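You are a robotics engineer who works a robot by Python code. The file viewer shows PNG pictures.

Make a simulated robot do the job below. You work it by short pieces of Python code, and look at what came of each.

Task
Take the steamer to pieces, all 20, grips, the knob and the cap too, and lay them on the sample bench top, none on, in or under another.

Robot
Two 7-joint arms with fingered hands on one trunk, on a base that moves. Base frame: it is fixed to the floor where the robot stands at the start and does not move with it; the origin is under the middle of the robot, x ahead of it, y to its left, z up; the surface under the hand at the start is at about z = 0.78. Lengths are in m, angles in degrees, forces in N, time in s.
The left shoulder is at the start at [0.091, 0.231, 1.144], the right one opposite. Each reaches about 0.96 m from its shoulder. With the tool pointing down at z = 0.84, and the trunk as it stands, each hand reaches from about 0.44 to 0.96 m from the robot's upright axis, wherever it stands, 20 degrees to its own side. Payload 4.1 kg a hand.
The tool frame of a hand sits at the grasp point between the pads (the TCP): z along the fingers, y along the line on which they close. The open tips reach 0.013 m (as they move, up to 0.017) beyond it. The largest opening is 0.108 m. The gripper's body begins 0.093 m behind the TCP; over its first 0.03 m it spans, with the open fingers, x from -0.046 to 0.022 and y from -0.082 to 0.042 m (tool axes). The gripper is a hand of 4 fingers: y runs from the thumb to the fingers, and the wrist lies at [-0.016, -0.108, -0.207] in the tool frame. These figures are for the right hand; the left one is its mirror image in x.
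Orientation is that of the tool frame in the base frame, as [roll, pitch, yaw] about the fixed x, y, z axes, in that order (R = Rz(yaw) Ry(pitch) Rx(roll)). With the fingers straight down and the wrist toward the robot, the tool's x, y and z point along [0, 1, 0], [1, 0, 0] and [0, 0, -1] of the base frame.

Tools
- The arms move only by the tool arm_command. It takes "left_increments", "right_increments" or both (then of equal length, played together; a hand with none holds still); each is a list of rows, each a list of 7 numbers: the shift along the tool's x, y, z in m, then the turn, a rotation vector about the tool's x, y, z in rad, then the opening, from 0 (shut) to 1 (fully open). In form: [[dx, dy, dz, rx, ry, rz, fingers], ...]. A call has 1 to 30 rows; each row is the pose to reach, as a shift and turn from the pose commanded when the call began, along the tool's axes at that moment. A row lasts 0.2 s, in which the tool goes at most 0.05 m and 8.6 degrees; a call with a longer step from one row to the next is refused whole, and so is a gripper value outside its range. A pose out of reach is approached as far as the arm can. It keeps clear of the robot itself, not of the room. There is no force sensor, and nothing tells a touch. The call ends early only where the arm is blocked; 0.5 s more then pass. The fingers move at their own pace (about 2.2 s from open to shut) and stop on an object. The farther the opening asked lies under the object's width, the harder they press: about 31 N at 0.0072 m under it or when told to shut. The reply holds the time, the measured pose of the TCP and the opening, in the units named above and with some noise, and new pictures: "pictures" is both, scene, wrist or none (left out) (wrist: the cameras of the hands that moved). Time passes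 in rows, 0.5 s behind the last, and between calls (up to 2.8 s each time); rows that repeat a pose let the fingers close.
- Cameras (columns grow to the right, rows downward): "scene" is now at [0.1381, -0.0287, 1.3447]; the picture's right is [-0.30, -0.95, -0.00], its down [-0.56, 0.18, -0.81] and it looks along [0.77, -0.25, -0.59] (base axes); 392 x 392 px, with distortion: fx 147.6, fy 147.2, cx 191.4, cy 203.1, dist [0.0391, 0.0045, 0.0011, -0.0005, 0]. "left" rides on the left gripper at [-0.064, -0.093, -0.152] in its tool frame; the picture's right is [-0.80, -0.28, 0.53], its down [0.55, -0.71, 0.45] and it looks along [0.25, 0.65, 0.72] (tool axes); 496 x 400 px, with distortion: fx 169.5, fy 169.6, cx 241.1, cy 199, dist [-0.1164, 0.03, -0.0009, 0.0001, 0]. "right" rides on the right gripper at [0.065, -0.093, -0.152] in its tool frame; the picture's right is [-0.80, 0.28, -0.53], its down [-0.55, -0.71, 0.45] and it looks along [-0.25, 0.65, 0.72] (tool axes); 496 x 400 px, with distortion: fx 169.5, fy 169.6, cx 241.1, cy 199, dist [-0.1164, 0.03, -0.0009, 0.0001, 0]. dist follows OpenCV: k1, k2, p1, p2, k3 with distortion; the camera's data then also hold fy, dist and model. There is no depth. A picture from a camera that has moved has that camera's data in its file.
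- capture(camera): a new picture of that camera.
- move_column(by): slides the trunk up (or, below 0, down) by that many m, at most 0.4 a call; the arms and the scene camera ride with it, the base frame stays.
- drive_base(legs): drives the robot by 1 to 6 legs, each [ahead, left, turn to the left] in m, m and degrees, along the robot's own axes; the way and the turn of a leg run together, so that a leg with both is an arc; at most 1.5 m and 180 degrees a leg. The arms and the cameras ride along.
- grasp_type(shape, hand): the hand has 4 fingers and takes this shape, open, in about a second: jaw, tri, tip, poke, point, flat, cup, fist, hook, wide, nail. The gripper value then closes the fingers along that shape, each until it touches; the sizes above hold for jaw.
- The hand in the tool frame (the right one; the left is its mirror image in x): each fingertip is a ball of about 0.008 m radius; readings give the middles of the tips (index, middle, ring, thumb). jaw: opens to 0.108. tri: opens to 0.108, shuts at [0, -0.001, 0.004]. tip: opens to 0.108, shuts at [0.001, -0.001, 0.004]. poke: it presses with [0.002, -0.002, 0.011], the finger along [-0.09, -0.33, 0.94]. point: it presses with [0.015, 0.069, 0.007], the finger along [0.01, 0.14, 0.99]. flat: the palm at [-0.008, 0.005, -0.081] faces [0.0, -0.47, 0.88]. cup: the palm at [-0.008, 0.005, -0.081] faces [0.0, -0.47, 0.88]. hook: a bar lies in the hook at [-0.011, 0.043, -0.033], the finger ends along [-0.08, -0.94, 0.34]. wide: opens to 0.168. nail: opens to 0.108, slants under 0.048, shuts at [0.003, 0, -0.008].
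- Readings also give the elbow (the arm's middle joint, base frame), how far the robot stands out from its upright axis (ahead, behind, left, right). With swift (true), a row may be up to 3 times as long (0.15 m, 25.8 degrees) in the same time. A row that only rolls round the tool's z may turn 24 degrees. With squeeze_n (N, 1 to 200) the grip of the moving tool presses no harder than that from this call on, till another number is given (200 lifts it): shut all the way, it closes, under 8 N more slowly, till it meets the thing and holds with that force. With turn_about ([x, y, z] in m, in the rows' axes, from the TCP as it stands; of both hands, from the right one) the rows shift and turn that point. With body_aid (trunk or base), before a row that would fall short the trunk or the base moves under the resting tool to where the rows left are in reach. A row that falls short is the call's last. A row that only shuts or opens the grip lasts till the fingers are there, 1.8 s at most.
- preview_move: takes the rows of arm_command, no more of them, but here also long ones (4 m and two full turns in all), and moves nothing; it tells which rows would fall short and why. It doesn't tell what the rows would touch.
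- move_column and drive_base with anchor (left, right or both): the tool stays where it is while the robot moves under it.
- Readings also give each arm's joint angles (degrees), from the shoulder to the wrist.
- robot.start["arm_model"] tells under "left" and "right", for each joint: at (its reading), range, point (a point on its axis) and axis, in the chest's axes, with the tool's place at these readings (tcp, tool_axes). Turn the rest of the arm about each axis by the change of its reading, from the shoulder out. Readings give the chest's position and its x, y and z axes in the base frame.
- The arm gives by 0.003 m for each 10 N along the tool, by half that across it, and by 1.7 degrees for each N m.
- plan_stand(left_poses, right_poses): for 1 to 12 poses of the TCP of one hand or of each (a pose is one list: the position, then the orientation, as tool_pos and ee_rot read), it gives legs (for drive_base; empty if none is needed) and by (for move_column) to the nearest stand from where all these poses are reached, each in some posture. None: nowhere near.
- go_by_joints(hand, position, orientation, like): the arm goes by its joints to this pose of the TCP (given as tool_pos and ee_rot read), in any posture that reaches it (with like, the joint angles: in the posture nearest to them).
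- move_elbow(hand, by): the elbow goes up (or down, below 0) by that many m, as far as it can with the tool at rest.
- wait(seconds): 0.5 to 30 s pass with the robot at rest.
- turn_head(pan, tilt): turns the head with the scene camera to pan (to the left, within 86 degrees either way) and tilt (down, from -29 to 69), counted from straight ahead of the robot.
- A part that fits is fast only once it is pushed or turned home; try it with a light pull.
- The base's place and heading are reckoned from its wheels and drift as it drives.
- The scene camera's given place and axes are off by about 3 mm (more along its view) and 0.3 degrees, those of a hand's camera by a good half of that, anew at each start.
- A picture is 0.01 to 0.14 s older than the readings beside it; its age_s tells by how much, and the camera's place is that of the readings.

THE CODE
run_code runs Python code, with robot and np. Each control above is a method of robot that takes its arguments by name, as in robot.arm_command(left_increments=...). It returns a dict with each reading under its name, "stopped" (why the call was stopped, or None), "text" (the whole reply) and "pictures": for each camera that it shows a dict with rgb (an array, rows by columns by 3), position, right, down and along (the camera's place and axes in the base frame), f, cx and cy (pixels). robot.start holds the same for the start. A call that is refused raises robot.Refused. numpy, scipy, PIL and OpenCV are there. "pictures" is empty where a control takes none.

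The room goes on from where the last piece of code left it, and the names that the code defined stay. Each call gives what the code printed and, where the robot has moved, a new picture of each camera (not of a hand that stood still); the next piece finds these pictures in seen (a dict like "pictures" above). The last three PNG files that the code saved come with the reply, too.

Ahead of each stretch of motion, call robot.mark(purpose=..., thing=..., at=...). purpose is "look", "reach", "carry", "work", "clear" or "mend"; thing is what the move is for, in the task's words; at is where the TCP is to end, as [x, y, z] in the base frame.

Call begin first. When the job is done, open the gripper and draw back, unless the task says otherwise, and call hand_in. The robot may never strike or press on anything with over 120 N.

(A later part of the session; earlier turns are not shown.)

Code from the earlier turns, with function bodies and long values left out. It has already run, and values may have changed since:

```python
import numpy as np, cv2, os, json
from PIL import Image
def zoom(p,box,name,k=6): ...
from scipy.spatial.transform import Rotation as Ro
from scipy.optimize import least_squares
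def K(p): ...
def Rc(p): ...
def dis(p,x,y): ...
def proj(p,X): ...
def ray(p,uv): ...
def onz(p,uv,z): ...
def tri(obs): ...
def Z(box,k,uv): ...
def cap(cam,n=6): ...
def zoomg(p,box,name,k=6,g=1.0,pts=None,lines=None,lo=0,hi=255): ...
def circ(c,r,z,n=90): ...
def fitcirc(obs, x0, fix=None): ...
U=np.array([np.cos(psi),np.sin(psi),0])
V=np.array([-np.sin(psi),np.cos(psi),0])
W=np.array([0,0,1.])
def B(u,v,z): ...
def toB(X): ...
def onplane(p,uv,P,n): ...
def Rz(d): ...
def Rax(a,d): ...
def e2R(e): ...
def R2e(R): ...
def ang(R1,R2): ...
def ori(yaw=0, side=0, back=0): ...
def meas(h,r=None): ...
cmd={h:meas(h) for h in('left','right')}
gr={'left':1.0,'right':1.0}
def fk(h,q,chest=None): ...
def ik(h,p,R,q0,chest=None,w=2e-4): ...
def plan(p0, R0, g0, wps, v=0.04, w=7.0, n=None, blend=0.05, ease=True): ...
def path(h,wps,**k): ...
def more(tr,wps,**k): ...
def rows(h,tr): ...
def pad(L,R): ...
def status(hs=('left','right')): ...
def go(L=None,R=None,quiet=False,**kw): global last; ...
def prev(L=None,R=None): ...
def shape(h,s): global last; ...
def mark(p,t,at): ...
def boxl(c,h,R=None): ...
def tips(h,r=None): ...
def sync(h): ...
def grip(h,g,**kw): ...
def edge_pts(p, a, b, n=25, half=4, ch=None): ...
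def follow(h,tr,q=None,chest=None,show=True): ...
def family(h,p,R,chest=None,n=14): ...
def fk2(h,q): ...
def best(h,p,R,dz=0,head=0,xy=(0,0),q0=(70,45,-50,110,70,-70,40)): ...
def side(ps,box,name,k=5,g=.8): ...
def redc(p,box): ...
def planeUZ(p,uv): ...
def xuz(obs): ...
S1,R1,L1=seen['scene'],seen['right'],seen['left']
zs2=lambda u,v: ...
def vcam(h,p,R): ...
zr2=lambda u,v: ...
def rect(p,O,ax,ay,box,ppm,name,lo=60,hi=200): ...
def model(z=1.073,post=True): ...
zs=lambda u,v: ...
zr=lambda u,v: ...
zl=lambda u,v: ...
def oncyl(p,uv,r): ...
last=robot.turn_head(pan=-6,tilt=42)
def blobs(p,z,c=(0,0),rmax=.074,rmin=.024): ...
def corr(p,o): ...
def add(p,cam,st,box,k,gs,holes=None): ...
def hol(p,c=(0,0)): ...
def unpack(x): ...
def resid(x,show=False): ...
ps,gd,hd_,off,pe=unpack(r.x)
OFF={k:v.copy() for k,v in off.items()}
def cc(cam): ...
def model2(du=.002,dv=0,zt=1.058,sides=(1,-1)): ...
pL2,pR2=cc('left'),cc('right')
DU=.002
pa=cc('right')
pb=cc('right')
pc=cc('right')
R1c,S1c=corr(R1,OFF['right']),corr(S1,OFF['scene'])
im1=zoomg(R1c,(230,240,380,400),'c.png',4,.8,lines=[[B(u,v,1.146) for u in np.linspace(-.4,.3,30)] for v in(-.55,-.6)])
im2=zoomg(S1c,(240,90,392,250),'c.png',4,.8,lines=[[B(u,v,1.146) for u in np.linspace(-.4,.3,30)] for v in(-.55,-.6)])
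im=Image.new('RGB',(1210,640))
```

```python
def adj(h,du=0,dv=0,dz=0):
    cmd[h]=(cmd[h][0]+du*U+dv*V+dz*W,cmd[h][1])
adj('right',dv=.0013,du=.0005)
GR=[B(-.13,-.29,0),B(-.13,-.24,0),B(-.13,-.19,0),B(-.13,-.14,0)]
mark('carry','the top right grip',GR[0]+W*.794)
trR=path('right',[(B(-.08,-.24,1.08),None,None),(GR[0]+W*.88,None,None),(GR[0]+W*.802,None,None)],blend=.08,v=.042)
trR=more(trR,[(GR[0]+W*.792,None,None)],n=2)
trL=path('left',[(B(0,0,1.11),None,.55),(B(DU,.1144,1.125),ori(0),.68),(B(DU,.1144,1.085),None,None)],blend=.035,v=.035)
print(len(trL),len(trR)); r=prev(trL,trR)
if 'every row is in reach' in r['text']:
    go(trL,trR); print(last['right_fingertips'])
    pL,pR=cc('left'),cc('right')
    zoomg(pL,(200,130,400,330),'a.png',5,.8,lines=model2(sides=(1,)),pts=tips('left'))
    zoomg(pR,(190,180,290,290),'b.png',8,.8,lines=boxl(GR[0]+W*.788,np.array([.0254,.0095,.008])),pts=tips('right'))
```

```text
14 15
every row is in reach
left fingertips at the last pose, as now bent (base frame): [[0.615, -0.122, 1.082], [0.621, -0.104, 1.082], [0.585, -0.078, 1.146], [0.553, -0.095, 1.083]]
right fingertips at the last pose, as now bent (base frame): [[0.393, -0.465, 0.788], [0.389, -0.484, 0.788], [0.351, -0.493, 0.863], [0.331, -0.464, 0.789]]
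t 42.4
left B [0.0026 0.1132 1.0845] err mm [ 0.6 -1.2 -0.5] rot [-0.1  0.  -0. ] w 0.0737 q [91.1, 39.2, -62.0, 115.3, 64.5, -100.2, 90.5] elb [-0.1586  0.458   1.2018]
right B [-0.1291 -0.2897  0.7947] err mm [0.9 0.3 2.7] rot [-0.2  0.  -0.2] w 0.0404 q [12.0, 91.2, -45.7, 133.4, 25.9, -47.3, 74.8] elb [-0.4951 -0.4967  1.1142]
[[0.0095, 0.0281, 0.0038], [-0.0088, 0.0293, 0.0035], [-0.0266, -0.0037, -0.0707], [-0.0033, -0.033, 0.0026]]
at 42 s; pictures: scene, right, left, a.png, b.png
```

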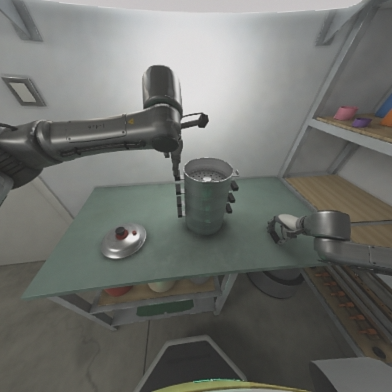

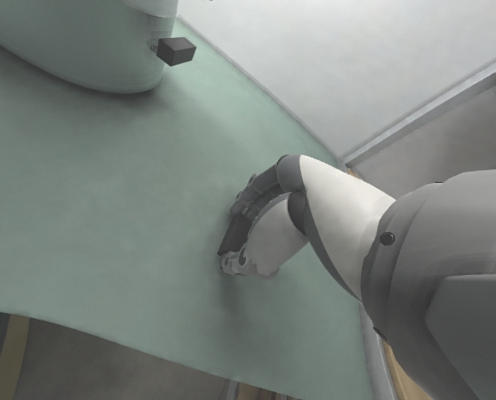

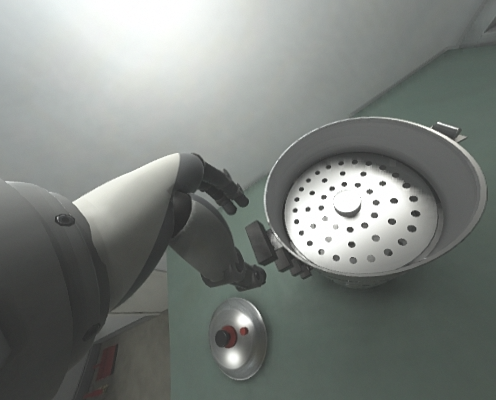

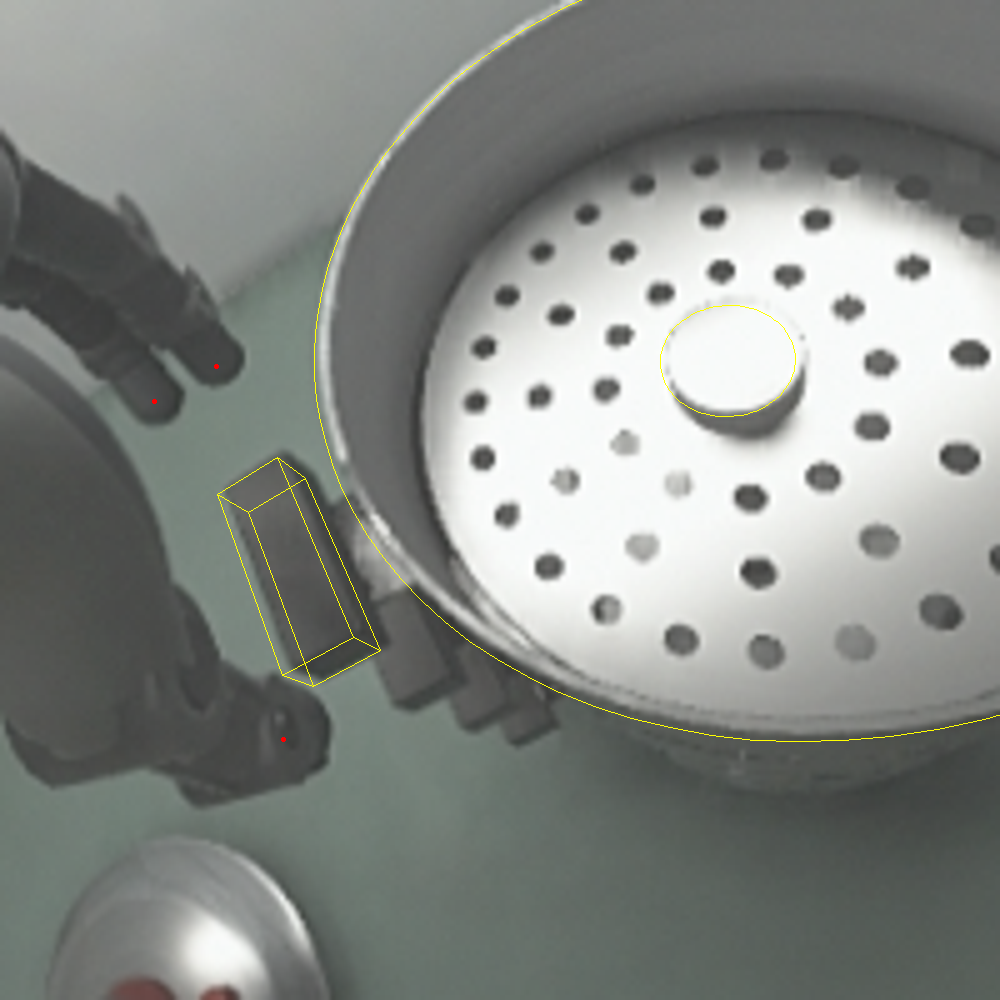

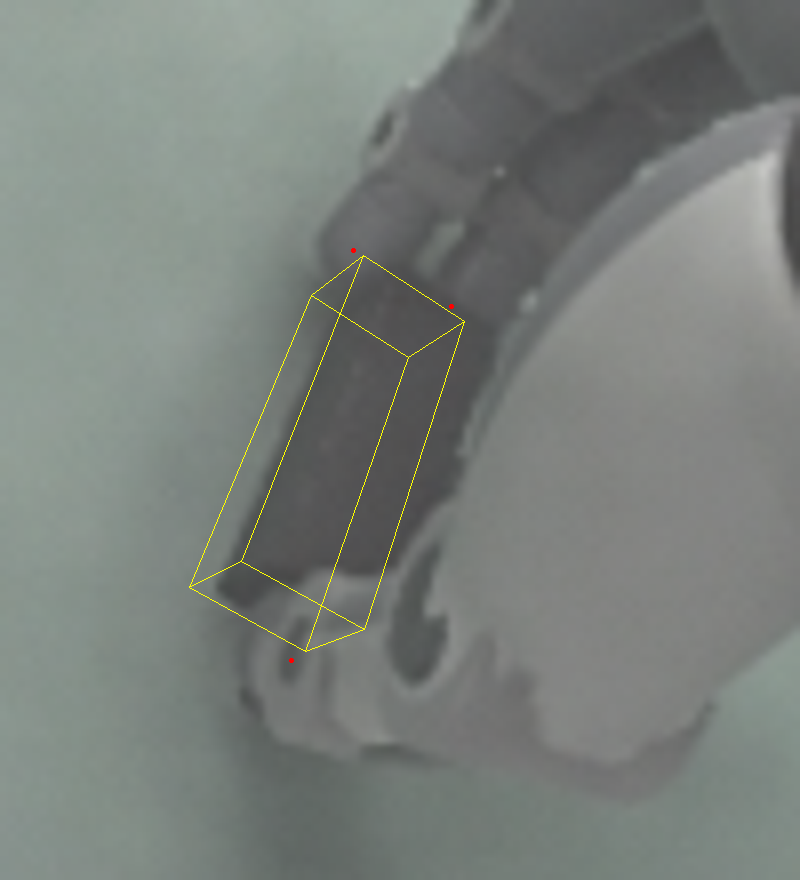

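```python
mark('clear','the top right grip',GR[0]+W*.86)
go(R=path('right',[(GR[0]+W*.795,None,.62)],n=2),quiet=True)
mark('reach','the top left grip and the post of the top plate',B(DU,.1144,1.056))
trR=path('right',[(GR[0]+W*.90,None,.6),(B(-.09,-.2,1.12),ori(35),.55),(B(DU,0,1.125),ori(60),.48),(B(DU,0,1.030),None,None)],blend=.045,v=.042)
trL=[(cmd['left'][0],cmd['left'][1],gr['left'])]*(len(trR)-4)+path('left',[(B(DU+.001,.1138,1.056),None,.62)],n=4)
r=prev(trL,trR)
if 'every row is in reach' in r['text']:
    go(trL,trR)
    grip('left',0,squeeze_n=30); print(last['left_fingertips'])
    pa=cc('left'); pra=cc('right')
    mark('work','pull the top left grip off',B(DU,.1144,1.09))
    go(L=path('left',[(cmd['left'][0]+W*.006,None,None)],n=2)); status(['right'])
    pb=cc('left'); prb=cc('right'); side([pa,pb],(215,160,355,300),'a.png',5); side([pra,prb],(110,150,320,380),'b.png',3)
```

```text
every row is in reach
left fingertips at the last pose, as now bent (base frame): [[0.627, -0.126, 1.052], [0.631, -0.108, 1.053], [0.586, -0.079, 1.117], [0.544, -0.091, 1.054]]
right fingertips at the last pose, as now bent (base frame): [[0.58, -0.181, 1.026], [0.594, -0.194, 1.026], [0.574, -0.241, 1.091], [0.533, -0.251, 1.027]]
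t 48.0
left B [0.0047 0.1128 1.0563] err mm [ 1.7 -1.   0.3] rot [-0. -0. -0.] w 0.0681 q [88.8, 38.7, -63.7, 116.4, 61.5, -99.3, 91.6] elb [-0.1534  0.4608  1.1832]
right B [0.0054 0.0005 1.0287] err mm [ 3.4  0.5 -1.3] rot [ 0.  -0.1  0. ] w 0.0517 q [67.4, 56.2, -41.6, 115.6, 86.6, -74.7, 10.6] elb [-0.2314 -0.3587  1.1068]
t 49.5
left B [0.0044 0.1131 1.0558] err mm [ 1.4 -0.7 -0.2] rot [0.  0.1 0.1] w 0.0459 q [88.8, 38.7, -63.7, 116.4, 61.5, -99.3, 91.6] elb [-0.1532  0.4608  1.1838]
[[-0.0086, 0.0268, 0.0035], [0.0093, 0.0264, 0.0037], [0.0274, -0.0069, -0.0624], [0.0033, -0.0354, 0.0028]]
t 50.4
left B [0.0056 0.1111 1.0613] err mm [ 2.6 -2.7 -0.7] rot [-0.1  0.1  0.1] w 0.039 q [89.2, 38.7, -63.3, 116.2, 62.0, -99.5, 91.5] elb [-0.1547  0.4586  1.1848]
right B [0.0052 0.     1.0292] err mm [ 3.2  0.  -0.8] rot [ 0.  -0.1  0. ] w 0.0517 q [67.5, 56.2, -41.6, 115.6, 86.7, -74.8, 10.6] elb [-0.2309 -0.3582  1.1098]
at 50 s; pictures: scene, right, left, a.png, b.png
```

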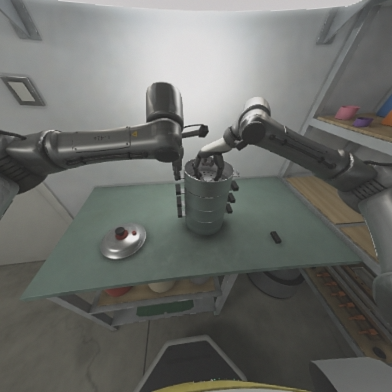

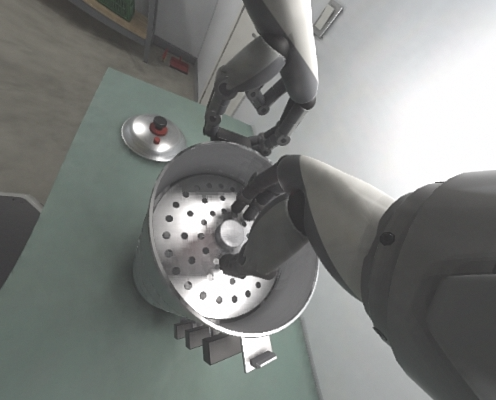

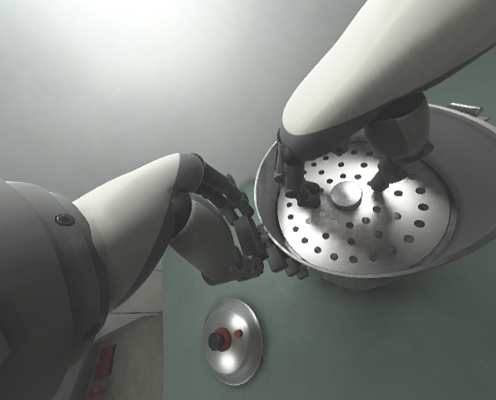

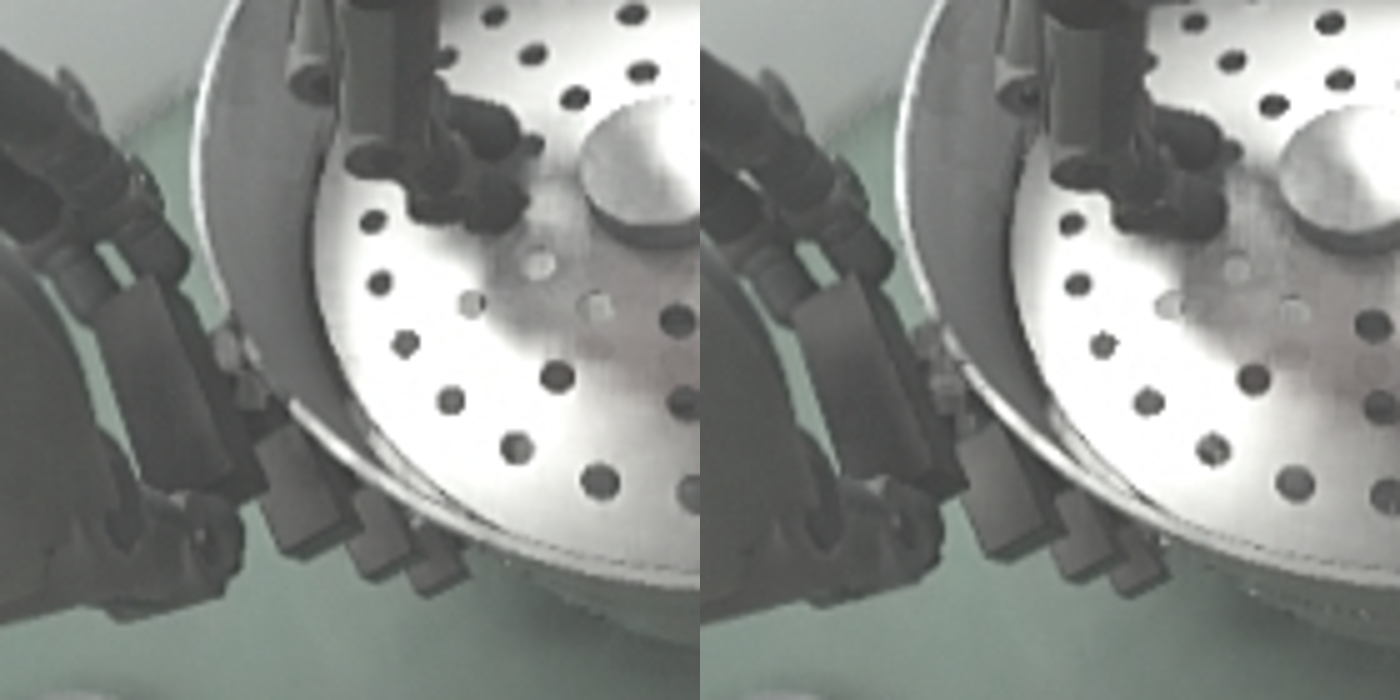

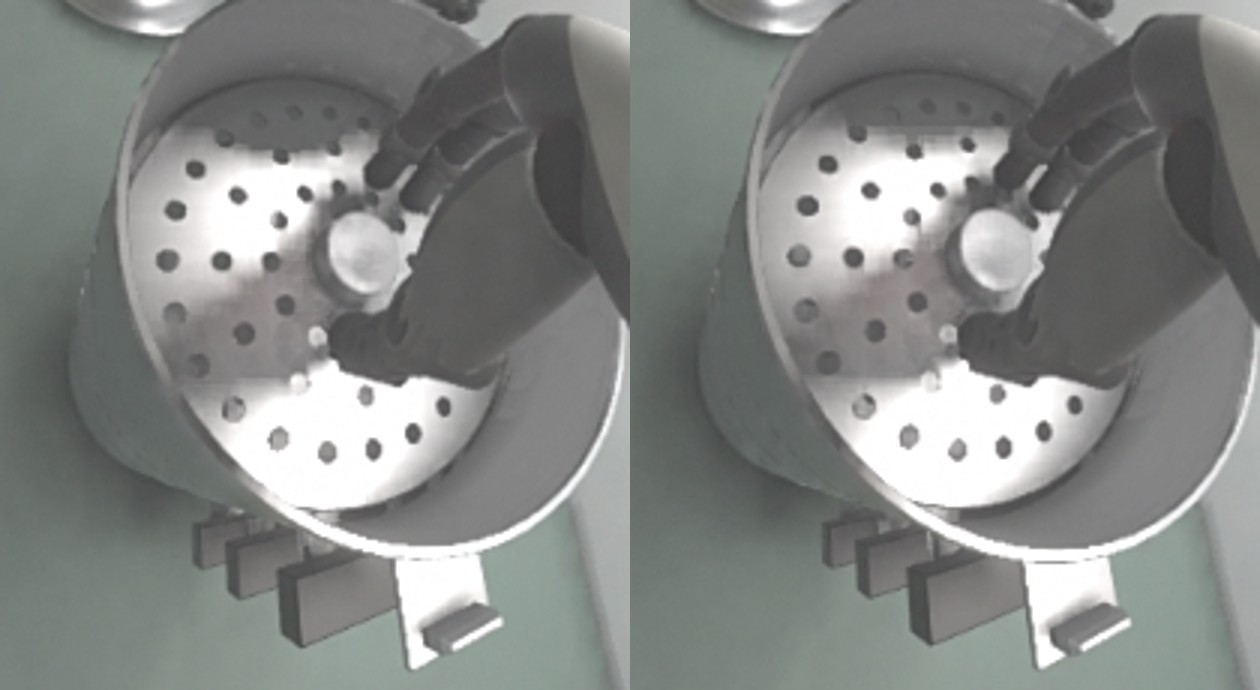

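```python
adj('right',du=.002); adj('left',du=.001,dv=-.001)
go(R=path('right',[(B(DU,0,1.027),None,0)],n=1),squeeze_n=25,quiet=True)
grip('right',0); print(last['right_fingertips'])
go(R=path('right',[(B(DU,0,1.018),None,None)],n=3)); status(['left'])
pb=cc('left')
go(L=path('left',[(B(DU+.002,.1138,1.095),None,None)],v=.012)); status(['right'])
pc=cc('left'); side([pb,pc],(215,160,355,300),'a.png',5)
```

```text
t 52.1
right B [ 0.0027 -0.0007  1.0262] err mm [ 0.7 -0.7 -0.8] rot [ 0.  -0.1  0. ] w 0.0242 q [67.0, 56.3, -41.6, 116.3, 86.3, -74.5, 10.9] elb [-0.2324 -0.3591  1.1088]
[[0.0104, 0.0196, 0.0036], [-0.0103, 0.0177, 0.0029], [-0.0271, -0.0084, -0.0626], [-0.0007, -0.021, 0.0024]]
t 53.2
right B [ 0.0028 -0.0011  1.0247] err mm [ 0.8 -1.1  6.7] rot [ 0.  -0.6  0. ] w 0.0226 q [66.6, 56.3, -41.7, 116.5, 85.8, -74.1, 11.0] elb [-0.2331 -0.3567  1.1054]
left B [0.0044 0.1138 1.0598] err mm [ 0.4  1.  -2.2] rot [-0.  -0.   0.2] w 0.0383 q [89.0, 38.8, -63.4, 116.4, 61.8, -99.5, 91.6] elb [-0.1551  0.4596  1.1882]
t 54.7
left B [0.0036 0.1168 1.095 ] err mm [-0.4  3.   0. ] rot [-0.1 -0.1  0.1] w 0.0383 q [92.8, 39.9, -61.6, 114.7, 66.3, -100.2, 89.9] elb [-0.1578  0.4575  1.2081]
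right B [ 0.0026 -0.0001  1.0254] err mm [ 0.6 -0.1  7.4] rot [ 0.2 -0.2 -0.1] w 0.0219 q [67.6, 56.8, -42.4, 116.0, 86.8, -73.7, 10.9] elb [-0.234  -0.3607  1.1088]
at 55 s; pictures: scene, right, left, a.png
```

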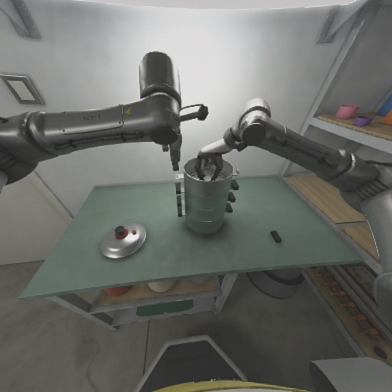

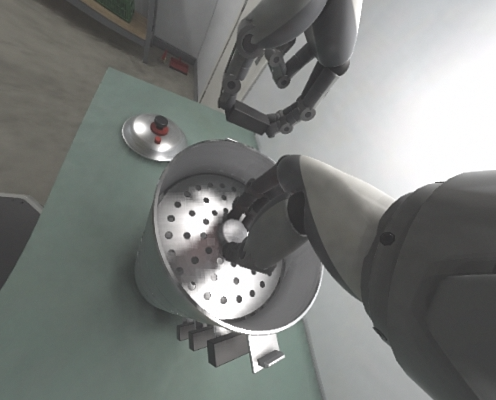

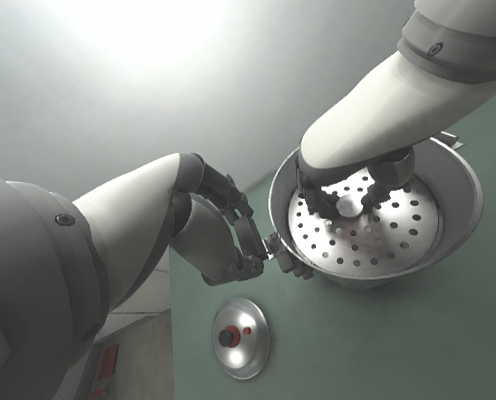

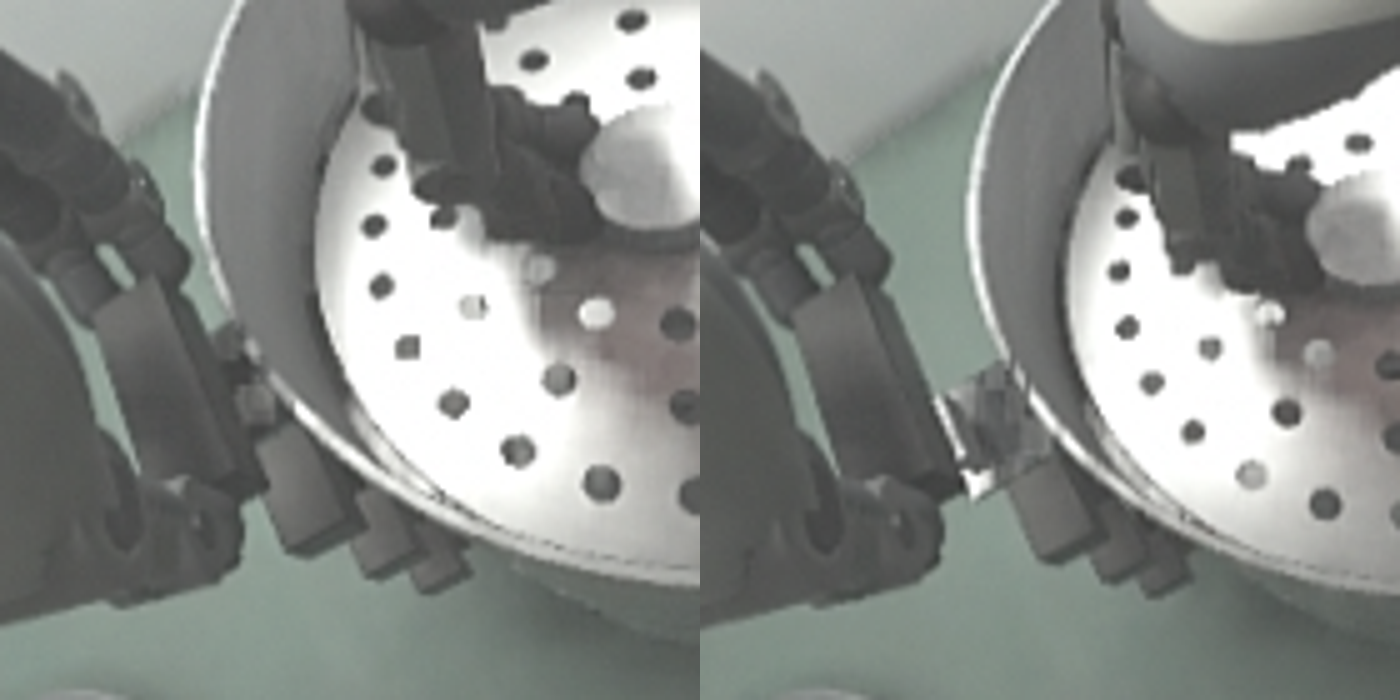

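```python
def platefit(p,z,c=(DU,0),free_z=True):
    hs=[]
    for uv,b in blobs(p,z,c):
        r=np.hypot(*b); a=np.degrees(np.arctan2(b[1],b[0])); i=int(np.argmin(np.abs(r-np.array([.032,.05,.068])))); st=(30,30,15)[i]; aa=round(a/st)*st
        if abs(r-(.032,.05,.068)[i])<.005 and abs(a-aa)<6: hs.append((i,aa,uv))
    Xl=np.array([(.0321,.05,.0681)[i]*(U*np.cos(np.radians(a))+V*np.sin(np.radians(a))) for i,a,_ in hs]); uv=np.array([h[2] for h in hs])
    def f(x): return (proj(p,B(*x[:3])+Xl@Ro.from_rotvec(x[3]*U+x[4]*V+x[5]*W).as_matrix().T)-uv).ravel()
    r=least_squares(f,[*c,z,0,0,0],loss='soft_l1',f_scale=.4)
    print('n',len(hs),'centre',r.x[:3],'rot deg',np.degrees(r.x[3:]).round(1),'rms',np.sqrt((r.fun**2).mean()).round(2)); return r.x
prc=cc('right')
for p in(pra,prb,prc,pa,pb,pc): platefit(p,1.012)
zoomg(prc,(130,110,340,390),'a.png',4,.8,lines=model2(sides=())+model2(zt=1.058-.064,sides=(-1,))[2:])
zoomg(cc('scene'),(165,140,255,240),'b.png',9,.8)
```

```text
n 22 centre [ 0.0011 -0.0022  1.0119] rot deg [-0.4  0.1  0.3] rms 0.64
n 22 centre [ 0.0013 -0.0012  1.015 ] rot deg [1.1 0.3 0.2] rms 0.59
n 25 centre [ 0.001  -0.0012  1.013 ] rot deg [-0.7  0.6  0.5] rms 0.81
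n 35 centre [-0.0002 -0.0012  1.0115] rot deg [ 0.6 -0.1  0.4] rms 1.36
n 25 centre [ 0.0005 -0.0013  1.0128] rot deg [ 1.1 -0.1  1. ] rms 0.54
n 26 centre [-0.0005 -0.0007  1.0115] rot deg [ 0.6 -0.1  0.8] rms 0.46
at 55 s; pictures: a.png, b.png
```

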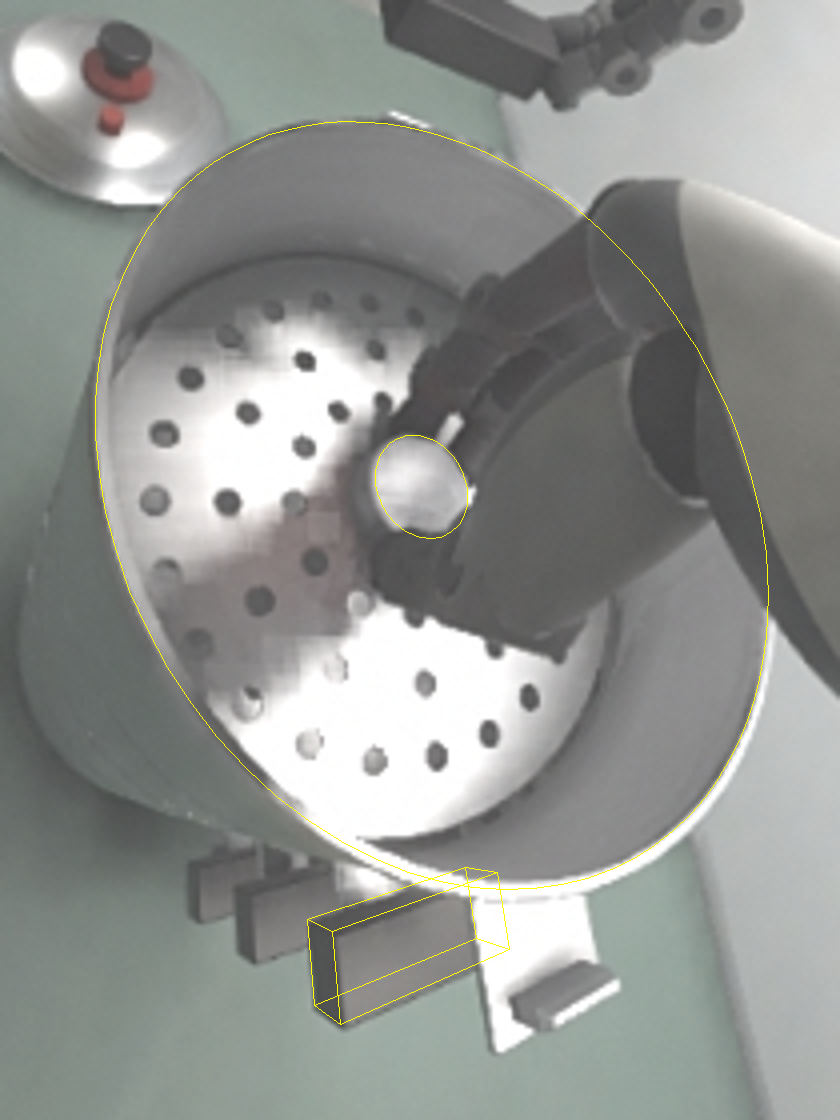

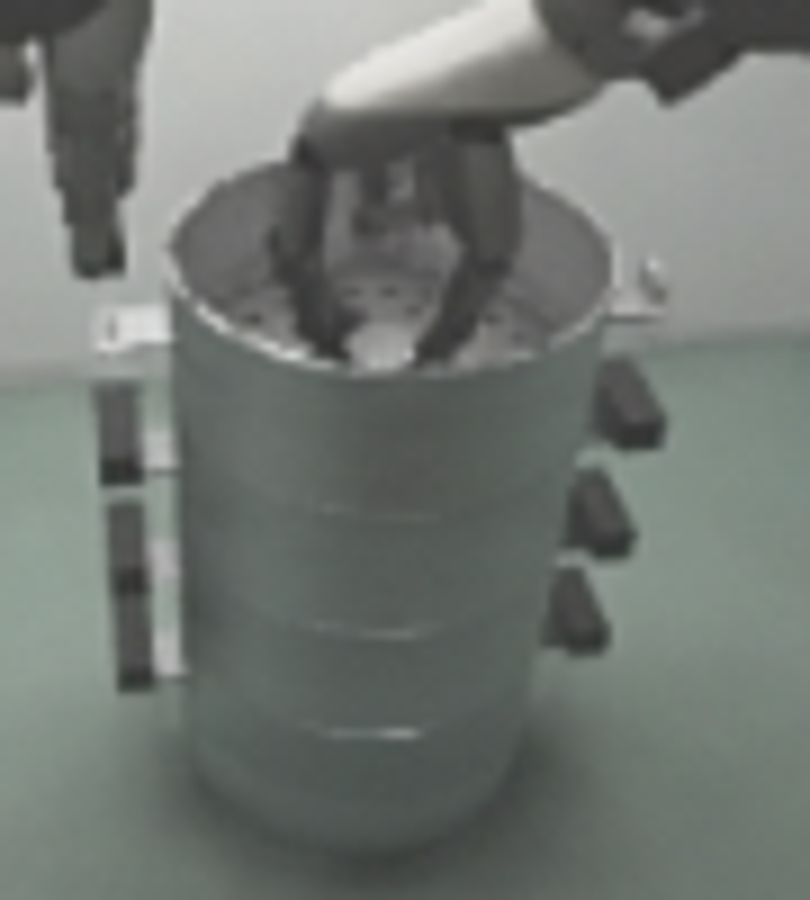

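```python
adj('left',dv=.001)
GL=[B(-.17,.09,0),B(-.17,.135,0),B(-.17,.18,0),B(-.17,.225,0)]
PL=[B(.15,-.45,0),B(.235,-.275,0),B(.035,-.29,0),B(.235,-.085,0)]
mark('carry','the top plate and the top left grip',B(DU,0,1.115))
trR=path('right',[(B(DU,0,1.115),None,None)],v=.016)
trL=path('left',[(B(-.10,.19,1.085),ori(-8),None),(B(-.17,.12,.90),ori(-12),None),(GL[0]+W*.85,ori(-12),None),(GL[0]+W*.803,None,None)],blend=.07,v=.042)
trL=more(trL,[(GL[0]+W*.793,None,None)],n=2)
print(len(trL),len(trR)); r=prev(trL,trR)
if 'every row is in reach' in r['text']:
    go(trL,trR); print(last['right_fingertips'])
    zoomg(cc('scene'),(165,120,255,220),'a.png',9,.8)
```

```text
15 8
every row is in reach
left fingertips at the last pose, as now bent (base frame): [[0.431, -0.109, 0.79], [0.44, -0.092, 0.79], [0.419, -0.063, 0.865], [0.381, -0.072, 0.791]]
right fingertips at the last pose, as now bent (base frame): [[0.562, -0.197, 1.111], [0.576, -0.212, 1.111], [0.573, -0.239, 1.186], [0.543, -0.233, 1.113]]
t 59.4
left B [-0.1692  0.088   0.7949] err mm [ 0.8 -2.   1.9] rot [-0.3 -0.1  0.1] w 0.0383 q [104.4, 24.1, -125.6, 136.3, 28.8, -71.9, 144.9] elb [-0.1425  0.3481  1.2307]
right B [ 0.0012 -0.0005  1.1131] err mm [-0.8 -0.5 -1.9] rot [ 0.1  0.1 -0.2] w 0.0214 q [76.4, 57.1, -39.0, 111.4, 94.8, -80.2, 11.4] elb [-0.2237 -0.347   1.1623]
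[[0.0096, 0.0189, 0.0042], [-0.0085, 0.0173, 0.0039], [-0.0279, -0.0055, -0.0709], [-0.0009, -0.021, 0.0019]]
at 59 s; pictures: scene, right, left, a.png
```

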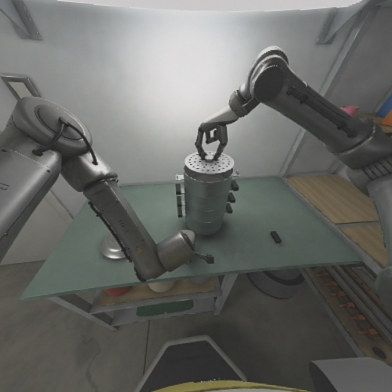

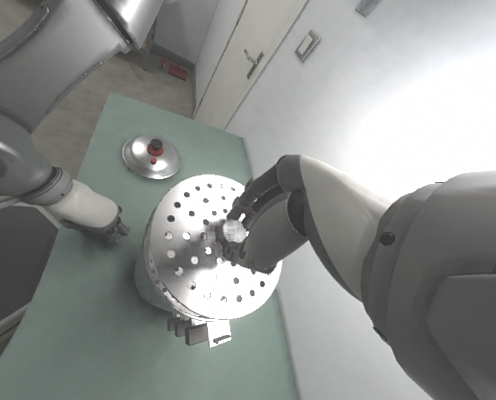

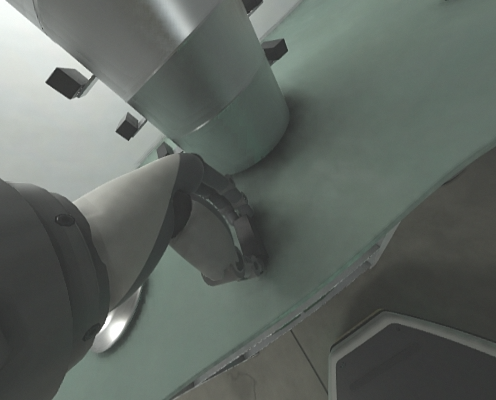

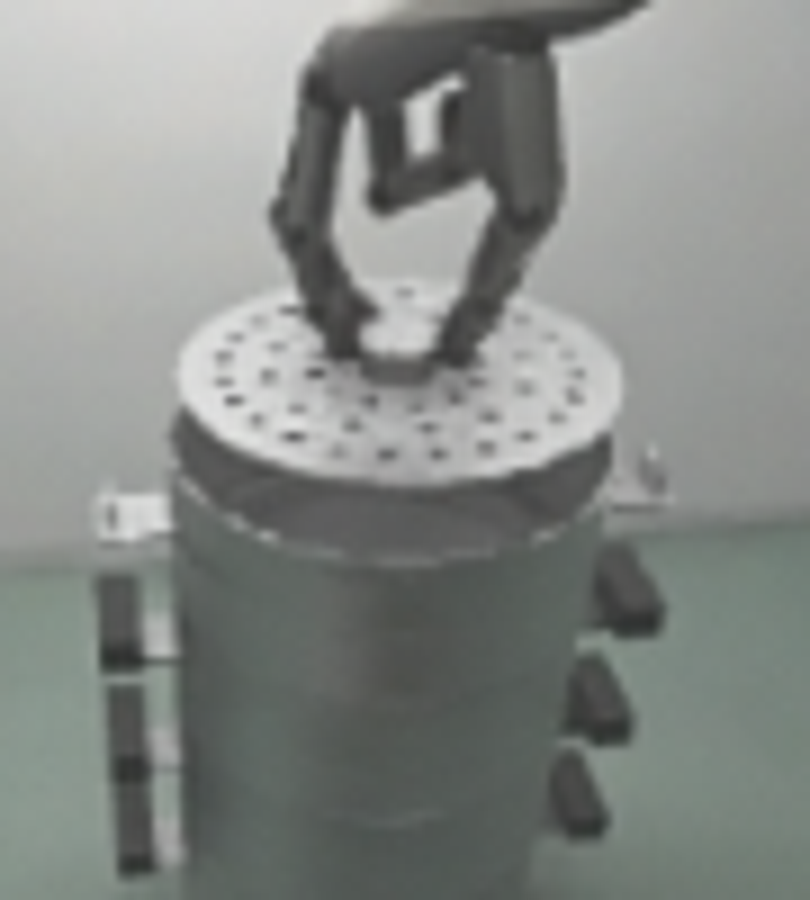

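```python
def hold(h,n): return [(cmd[h][0],cmd[h][1],gr[h])]*n
def rimp(z,yaw=-45,r=.0885): return B(DU-.001,-.0005,z)-r*(Rz(yaw)@U)
mark('clear','the top left grip',GL[0]+W*.86)
go(L=path('left',[(GL[0]+W*.795,None,.62)],n=2),quiet=True)
mark('carry','the top plate',PL[0]+W*.797)
trR=path('right',[(B(.05,-.27,1.115),ori(25),None),(PL[0]+W*.93,ori(0),None),(PL[0]+W*.808,None,None)],blend=.09,v=.042)
trL=path('left',[(GL[0]+W*.89,None,.6),(B(-.14,.13,1.11),ori(-35,0,5),.4),(rimp(1.112),ori(-45,0,10),.3),(rimp(1.052),None,None)],blend=.035,v=.04)
print(len(trL),len(trR)); r=prev(trL,trR)
if 'every row is in reach' in r['text']:
    go(trL,trR); print(last['right_fingertips'])
    pL,pR=cc('left'),cc('right')
    zoomg(pL,(190,110,420,330),'a.png',4.5,.8,lines=model2(sides=())[:1],pts=tips('left'))
    zoomg(cc('scene'),(140,130,340,280),'b.png',6,.8,lines=[circ(PL[0],.085,.781)])
```

```text
14 18
every row is in reach
left fingertips at the last pose, as now bent (base frame): [[0.522, -0.18, 1.055], [0.539, -0.17, 1.056], [0.524, -0.112, 1.116], [0.493, -0.104, 1.042]]
right fingertips at the last pose, as now bent (base frame): [[0.616, -0.684, 0.804], [0.61, -0.702, 0.804], [0.584, -0.714, 0.879], [0.574, -0.685, 0.805]]
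t 65.8
left B [-0.0611  0.0604  1.0531] err mm [ 0.5 -1.7  1.1] rot [-0.1  0.2  0.2] w 0.0322 q [130.3, 49.0, -121.9, 127.4, 40.9, -24.9, 100.2] elb [-0.2561  0.4604  1.4048]
right B [ 0.1475 -0.4495  0.8057] err mm [-2.5  0.5 -2.3] rot [-0.  -0.   0.1] w 0.021 q [48.3, 62.6, -44.3, 65.1, 70.4, -50.1, 9.7] elb [-0.3031 -0.4111  1.0354]
[[0.0102, 0.0179, 0.0044], [-0.0085, 0.0173, 0.0039], [-0.0279, -0.0055, -0.0709], [-0.0009, -0.021, 0.0019]]
at 66 s; pictures: scene, right, left, a.png, b.png
```

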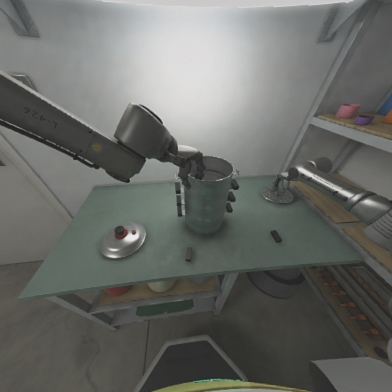

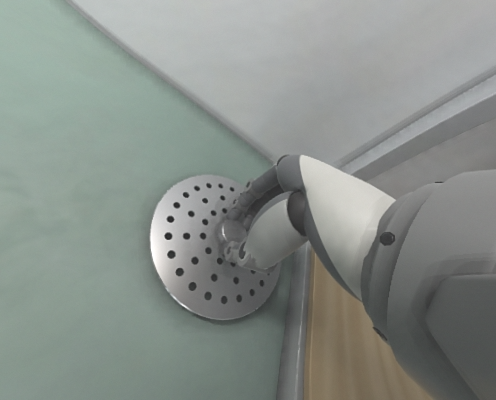

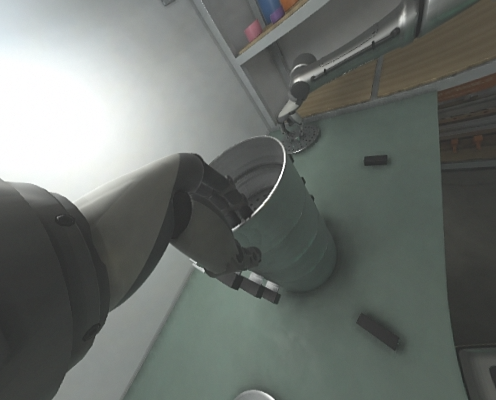

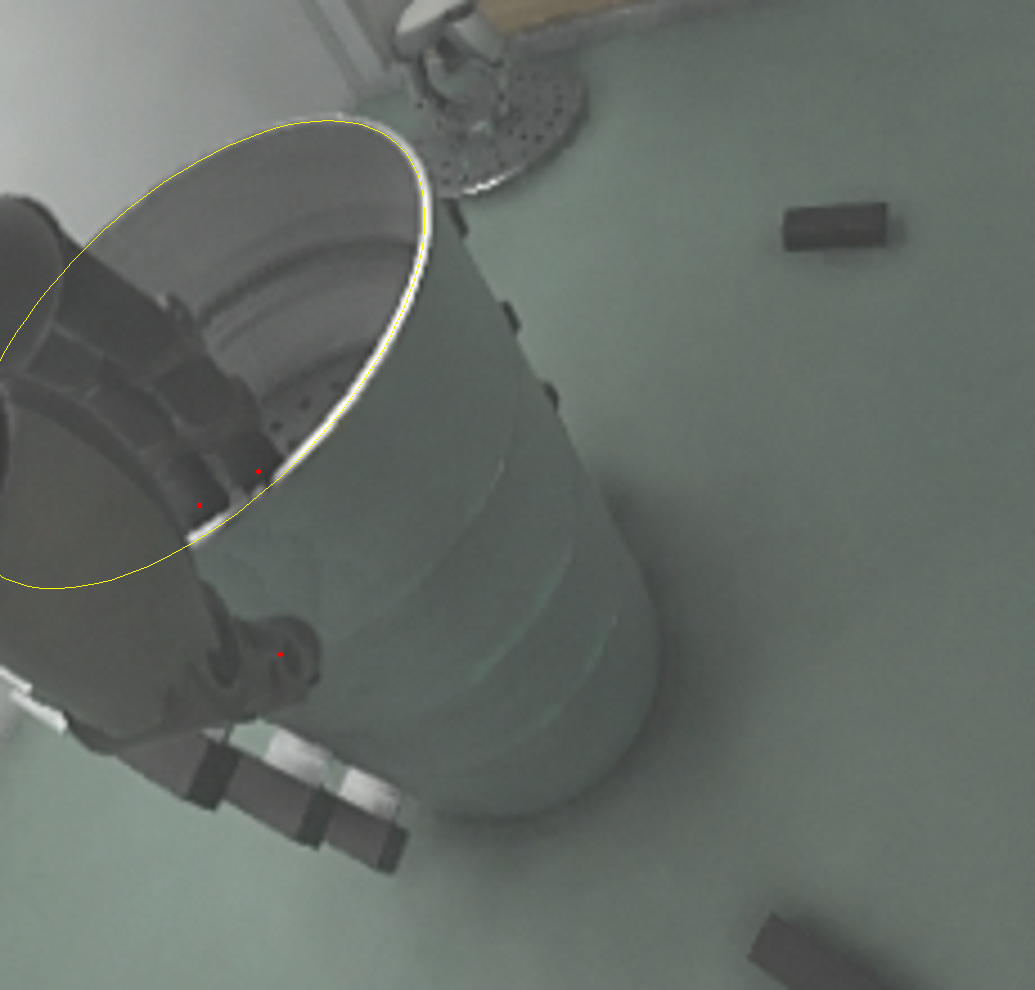

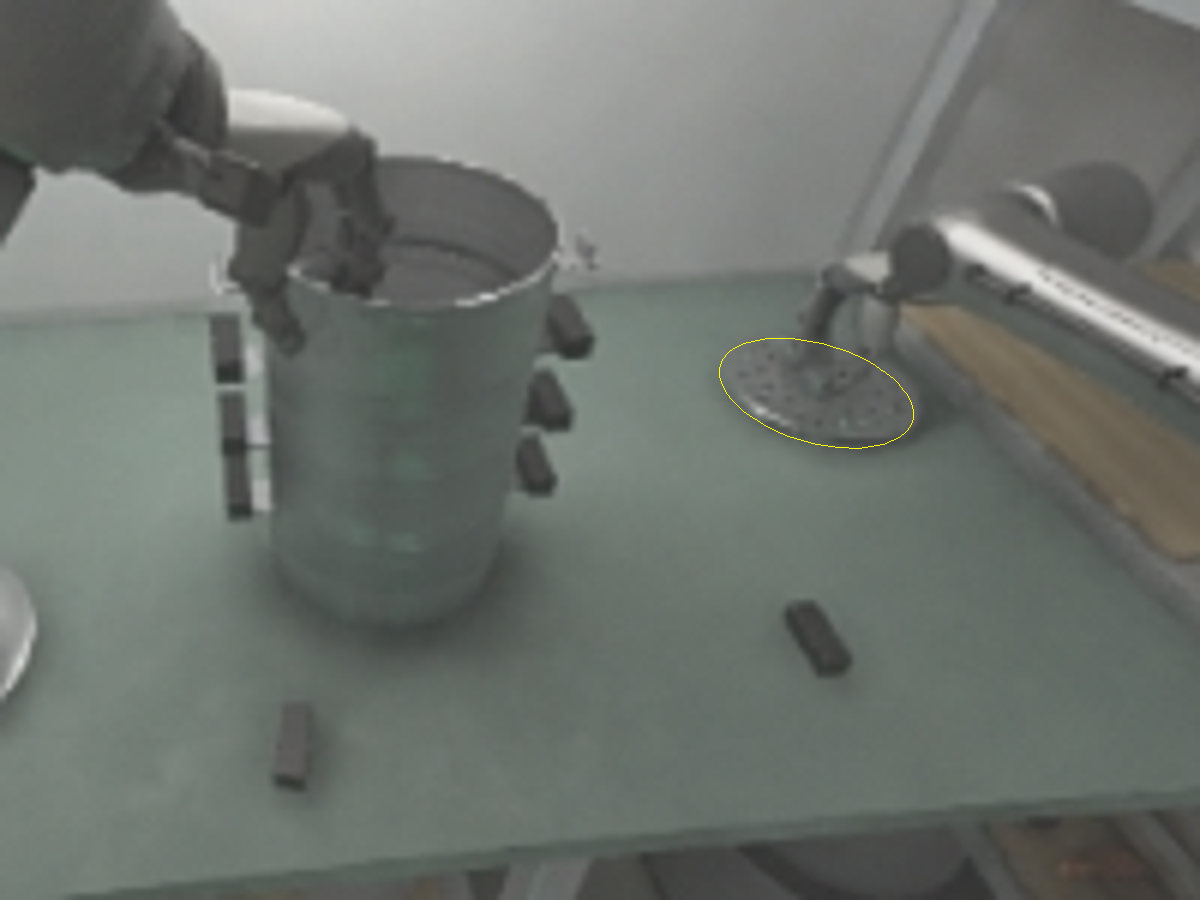

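```python
go(R=path('right',[(PL[0]+W*.7965,None,None)],n=2))
mark('reach','the top tier',rimp(1.052))
grip('left',0,squeeze_n=30); print(last['left_fingertips'])
mark('carry','the top tier',rimp(1.085))
go(L=path('left',[(rimp(1.085),None,None)],v=.012)); print(last['left_fingertips'])
pL=cc('left'); pS=cc('scene')
zoomg(pL,(170,110,370,330),'a.png',4.5,.8,lines=[circ(B(DU,0,0),.09,1.103)],pts=tips('left'))
zoomg(pS,(160,125,260,245),'b.png',8,.8,lines=[circ(B(DU,0,0),.09,1.103)])
```

```text
t 66.7
right B [ 0.148  -0.4498  0.7975] err mm [-2.   0.2  1. ] rot [-0.1 -0.1  0.1] w 0.0211 q [47.9, 61.8, -44.4, 64.2, 70.2, -49.1, 9.2] elb [-0.3014 -0.4103  1.0301]
t 68.6
left B [-0.0618  0.0616  1.0516] err mm [-0.2 -0.5 -0.4] rot [-0.1  0.2  0.3] w 0.0 q [130.2, 49.0, -121.9, 127.4, 40.9, -25.0, 100.2] elb [-0.2541  0.4611  1.4015]
[[-0.0146, 0.0042, 0.0048], [0.0093, 0.0055, 0.003], [0.0268, -0.009, -0.0623], [-0.0005, -0.0089, 0.0032]]
t 70.1
left B [-0.0611  0.0627  1.085 ] err mm [0.5 0.6 0. ] rot [0.  0.  0.2] w 0.0 q [136.7, 49.3, -124.3, 126.9, 48.1, -21.0, 96.7] elb [-0.2825  0.4536  1.4317]
[[-0.0093, 0.005, 0.0051], [0.0114, 0.0062, 0.004], [0.0272, -0.0037, -0.0711], [-0.0018, -0.008, 0.0016]]
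at 70 s; pictures: scene, right, left, a.png, b.png
```

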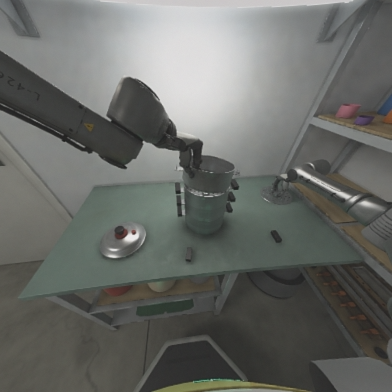

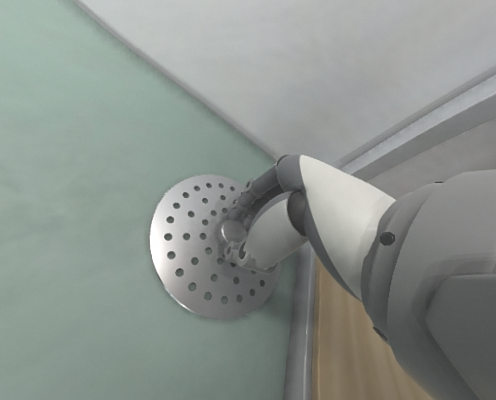

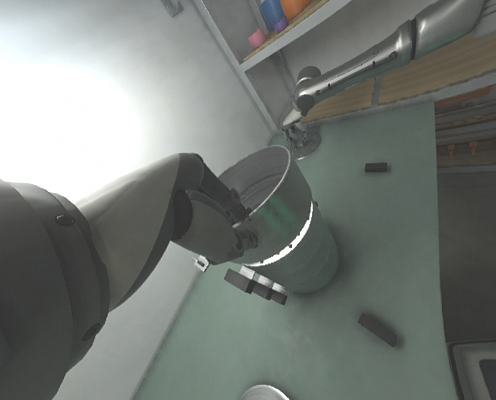

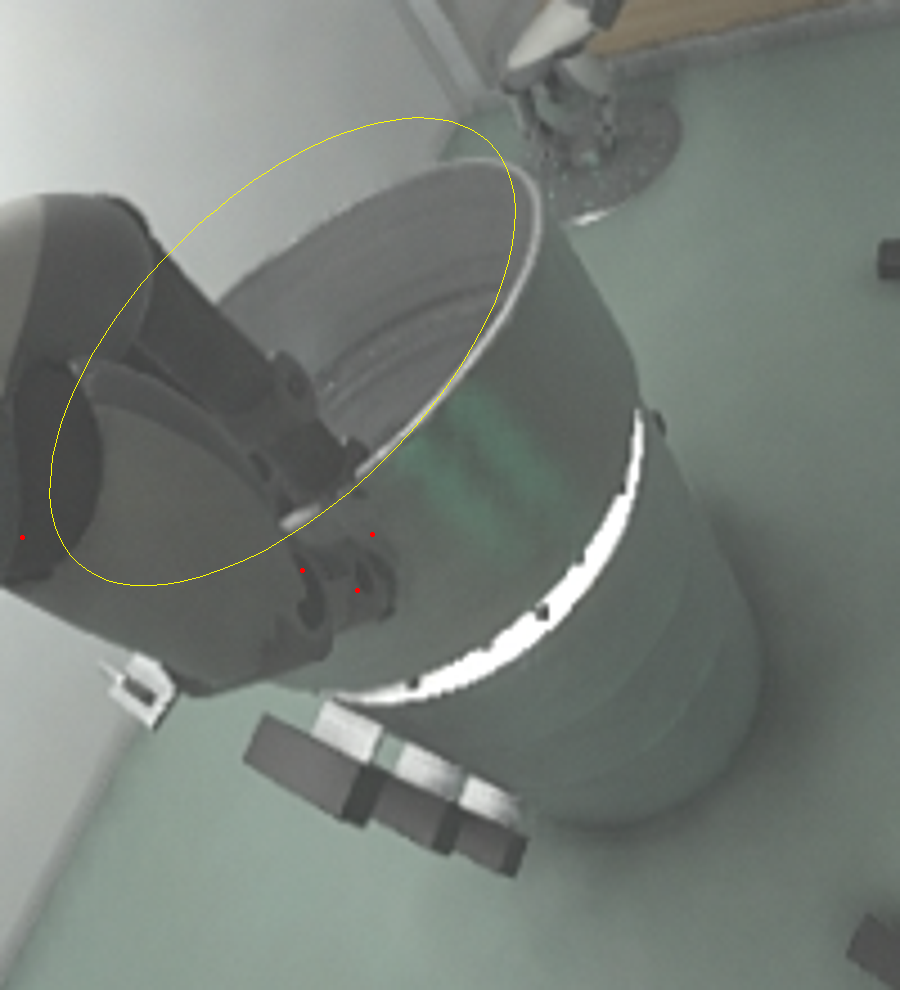

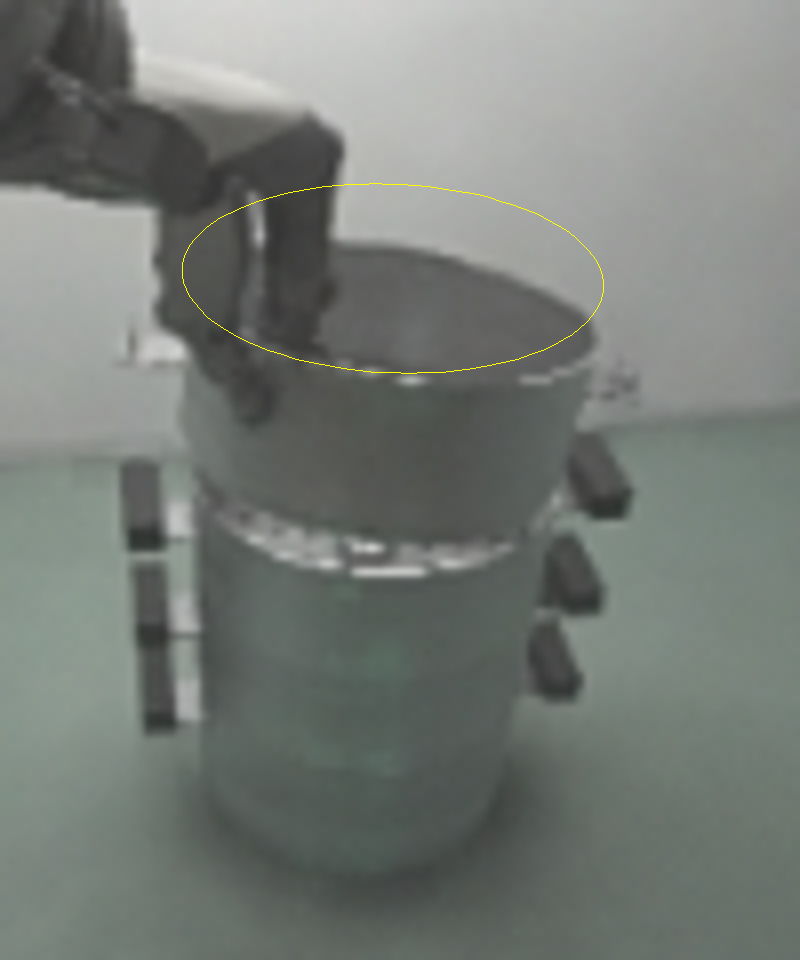

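```python
def ringfit(obs,x0,r=.0885):
    # obs (p,uv) on the rim; x=[u,v,z,rotU,rotV]
    a=np.linspace(0,2*np.pi,721)
    def pts(x): return B(*x[:3])+r*(np.outer(np.cos(a),U)+np.outer(np.sin(a),V))@Ro.from_rotvec(x[3]*U+x[4]*V).as_matrix().T
    def f(x):
        P=pts(x);o=[]
        for p,uv in obs:
            q=proj(p,P); i=np.argmin(((q[:-1]-uv)**2).sum(1)); t=q[i+1]-q[i]; t/=np.linalg.norm(t); o.append(t[0]*(uv[1]-q[i][1])-t[1]*(uv[0]-q[i][0]))
        return o
    s=least_squares(f,x0,x_scale=[.001]*3+[.01]*2); print('ring',s.x[:3],'tilt about U,V',np.degrees(s.x[3:]).round(1),'rms',np.sqrt(np.mean(s.fun**2)).round(2)); return s.x,pts(s.x)
obs=[(pL,np.array(Z((170,110),4.5,q))) for q in[(290,522),(365,470),(470,365),(525,265),(536,200),(480,160),(400,183),(300,243),(225,298)]]+[(pS,np.array(Z((160,125),8,q))) for q in[(345,241),(450,253),(550,295),(596,340),(540,380),(410,379),(340,366)]]
x,P=ringfit(obs,[0,0,1.088,.1,.1])
go(L=path('left',[(rimp(1.100),ori(-45,0,22),None)],n=4)); print(last['left_fingertips'])
pL=cc('left'); pS=cc('scene')
zoomg(pL,(170,110,370,330),'a.png',4.5,.8,lines=[circ(B(DU,0,0),.09,1.118)],pts=tips('left'))
zoomg(pS,(160,125,260,245),'b.png',8,.8,lines=[circ(B(DU,0,0),.09,1.118)])
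```

```text
ring [-0.002  -0.0022  1.0881] tilt about U,V [7.4 7.8] rms 0.39
t 71.4
left B [-0.0623  0.0617  1.1016] err mm [-0.7 -0.4  1.6] rot [ 0.   0.1 -0. ] w 0.0 q [123.9, 56.5, -113.0, 131.3, 27.9, -32.3, 105.0] elb [-0.2554  0.5099  1.3734]
[[-0.0098, 0.004, 0.0053], [0.0114, 0.0062, 0.004], [0.0272, -0.0037, -0.0711], [-0.0013, -0.0089, 0.0022]]
at 71 s; pictures: scene, left, a.png, b.png
```

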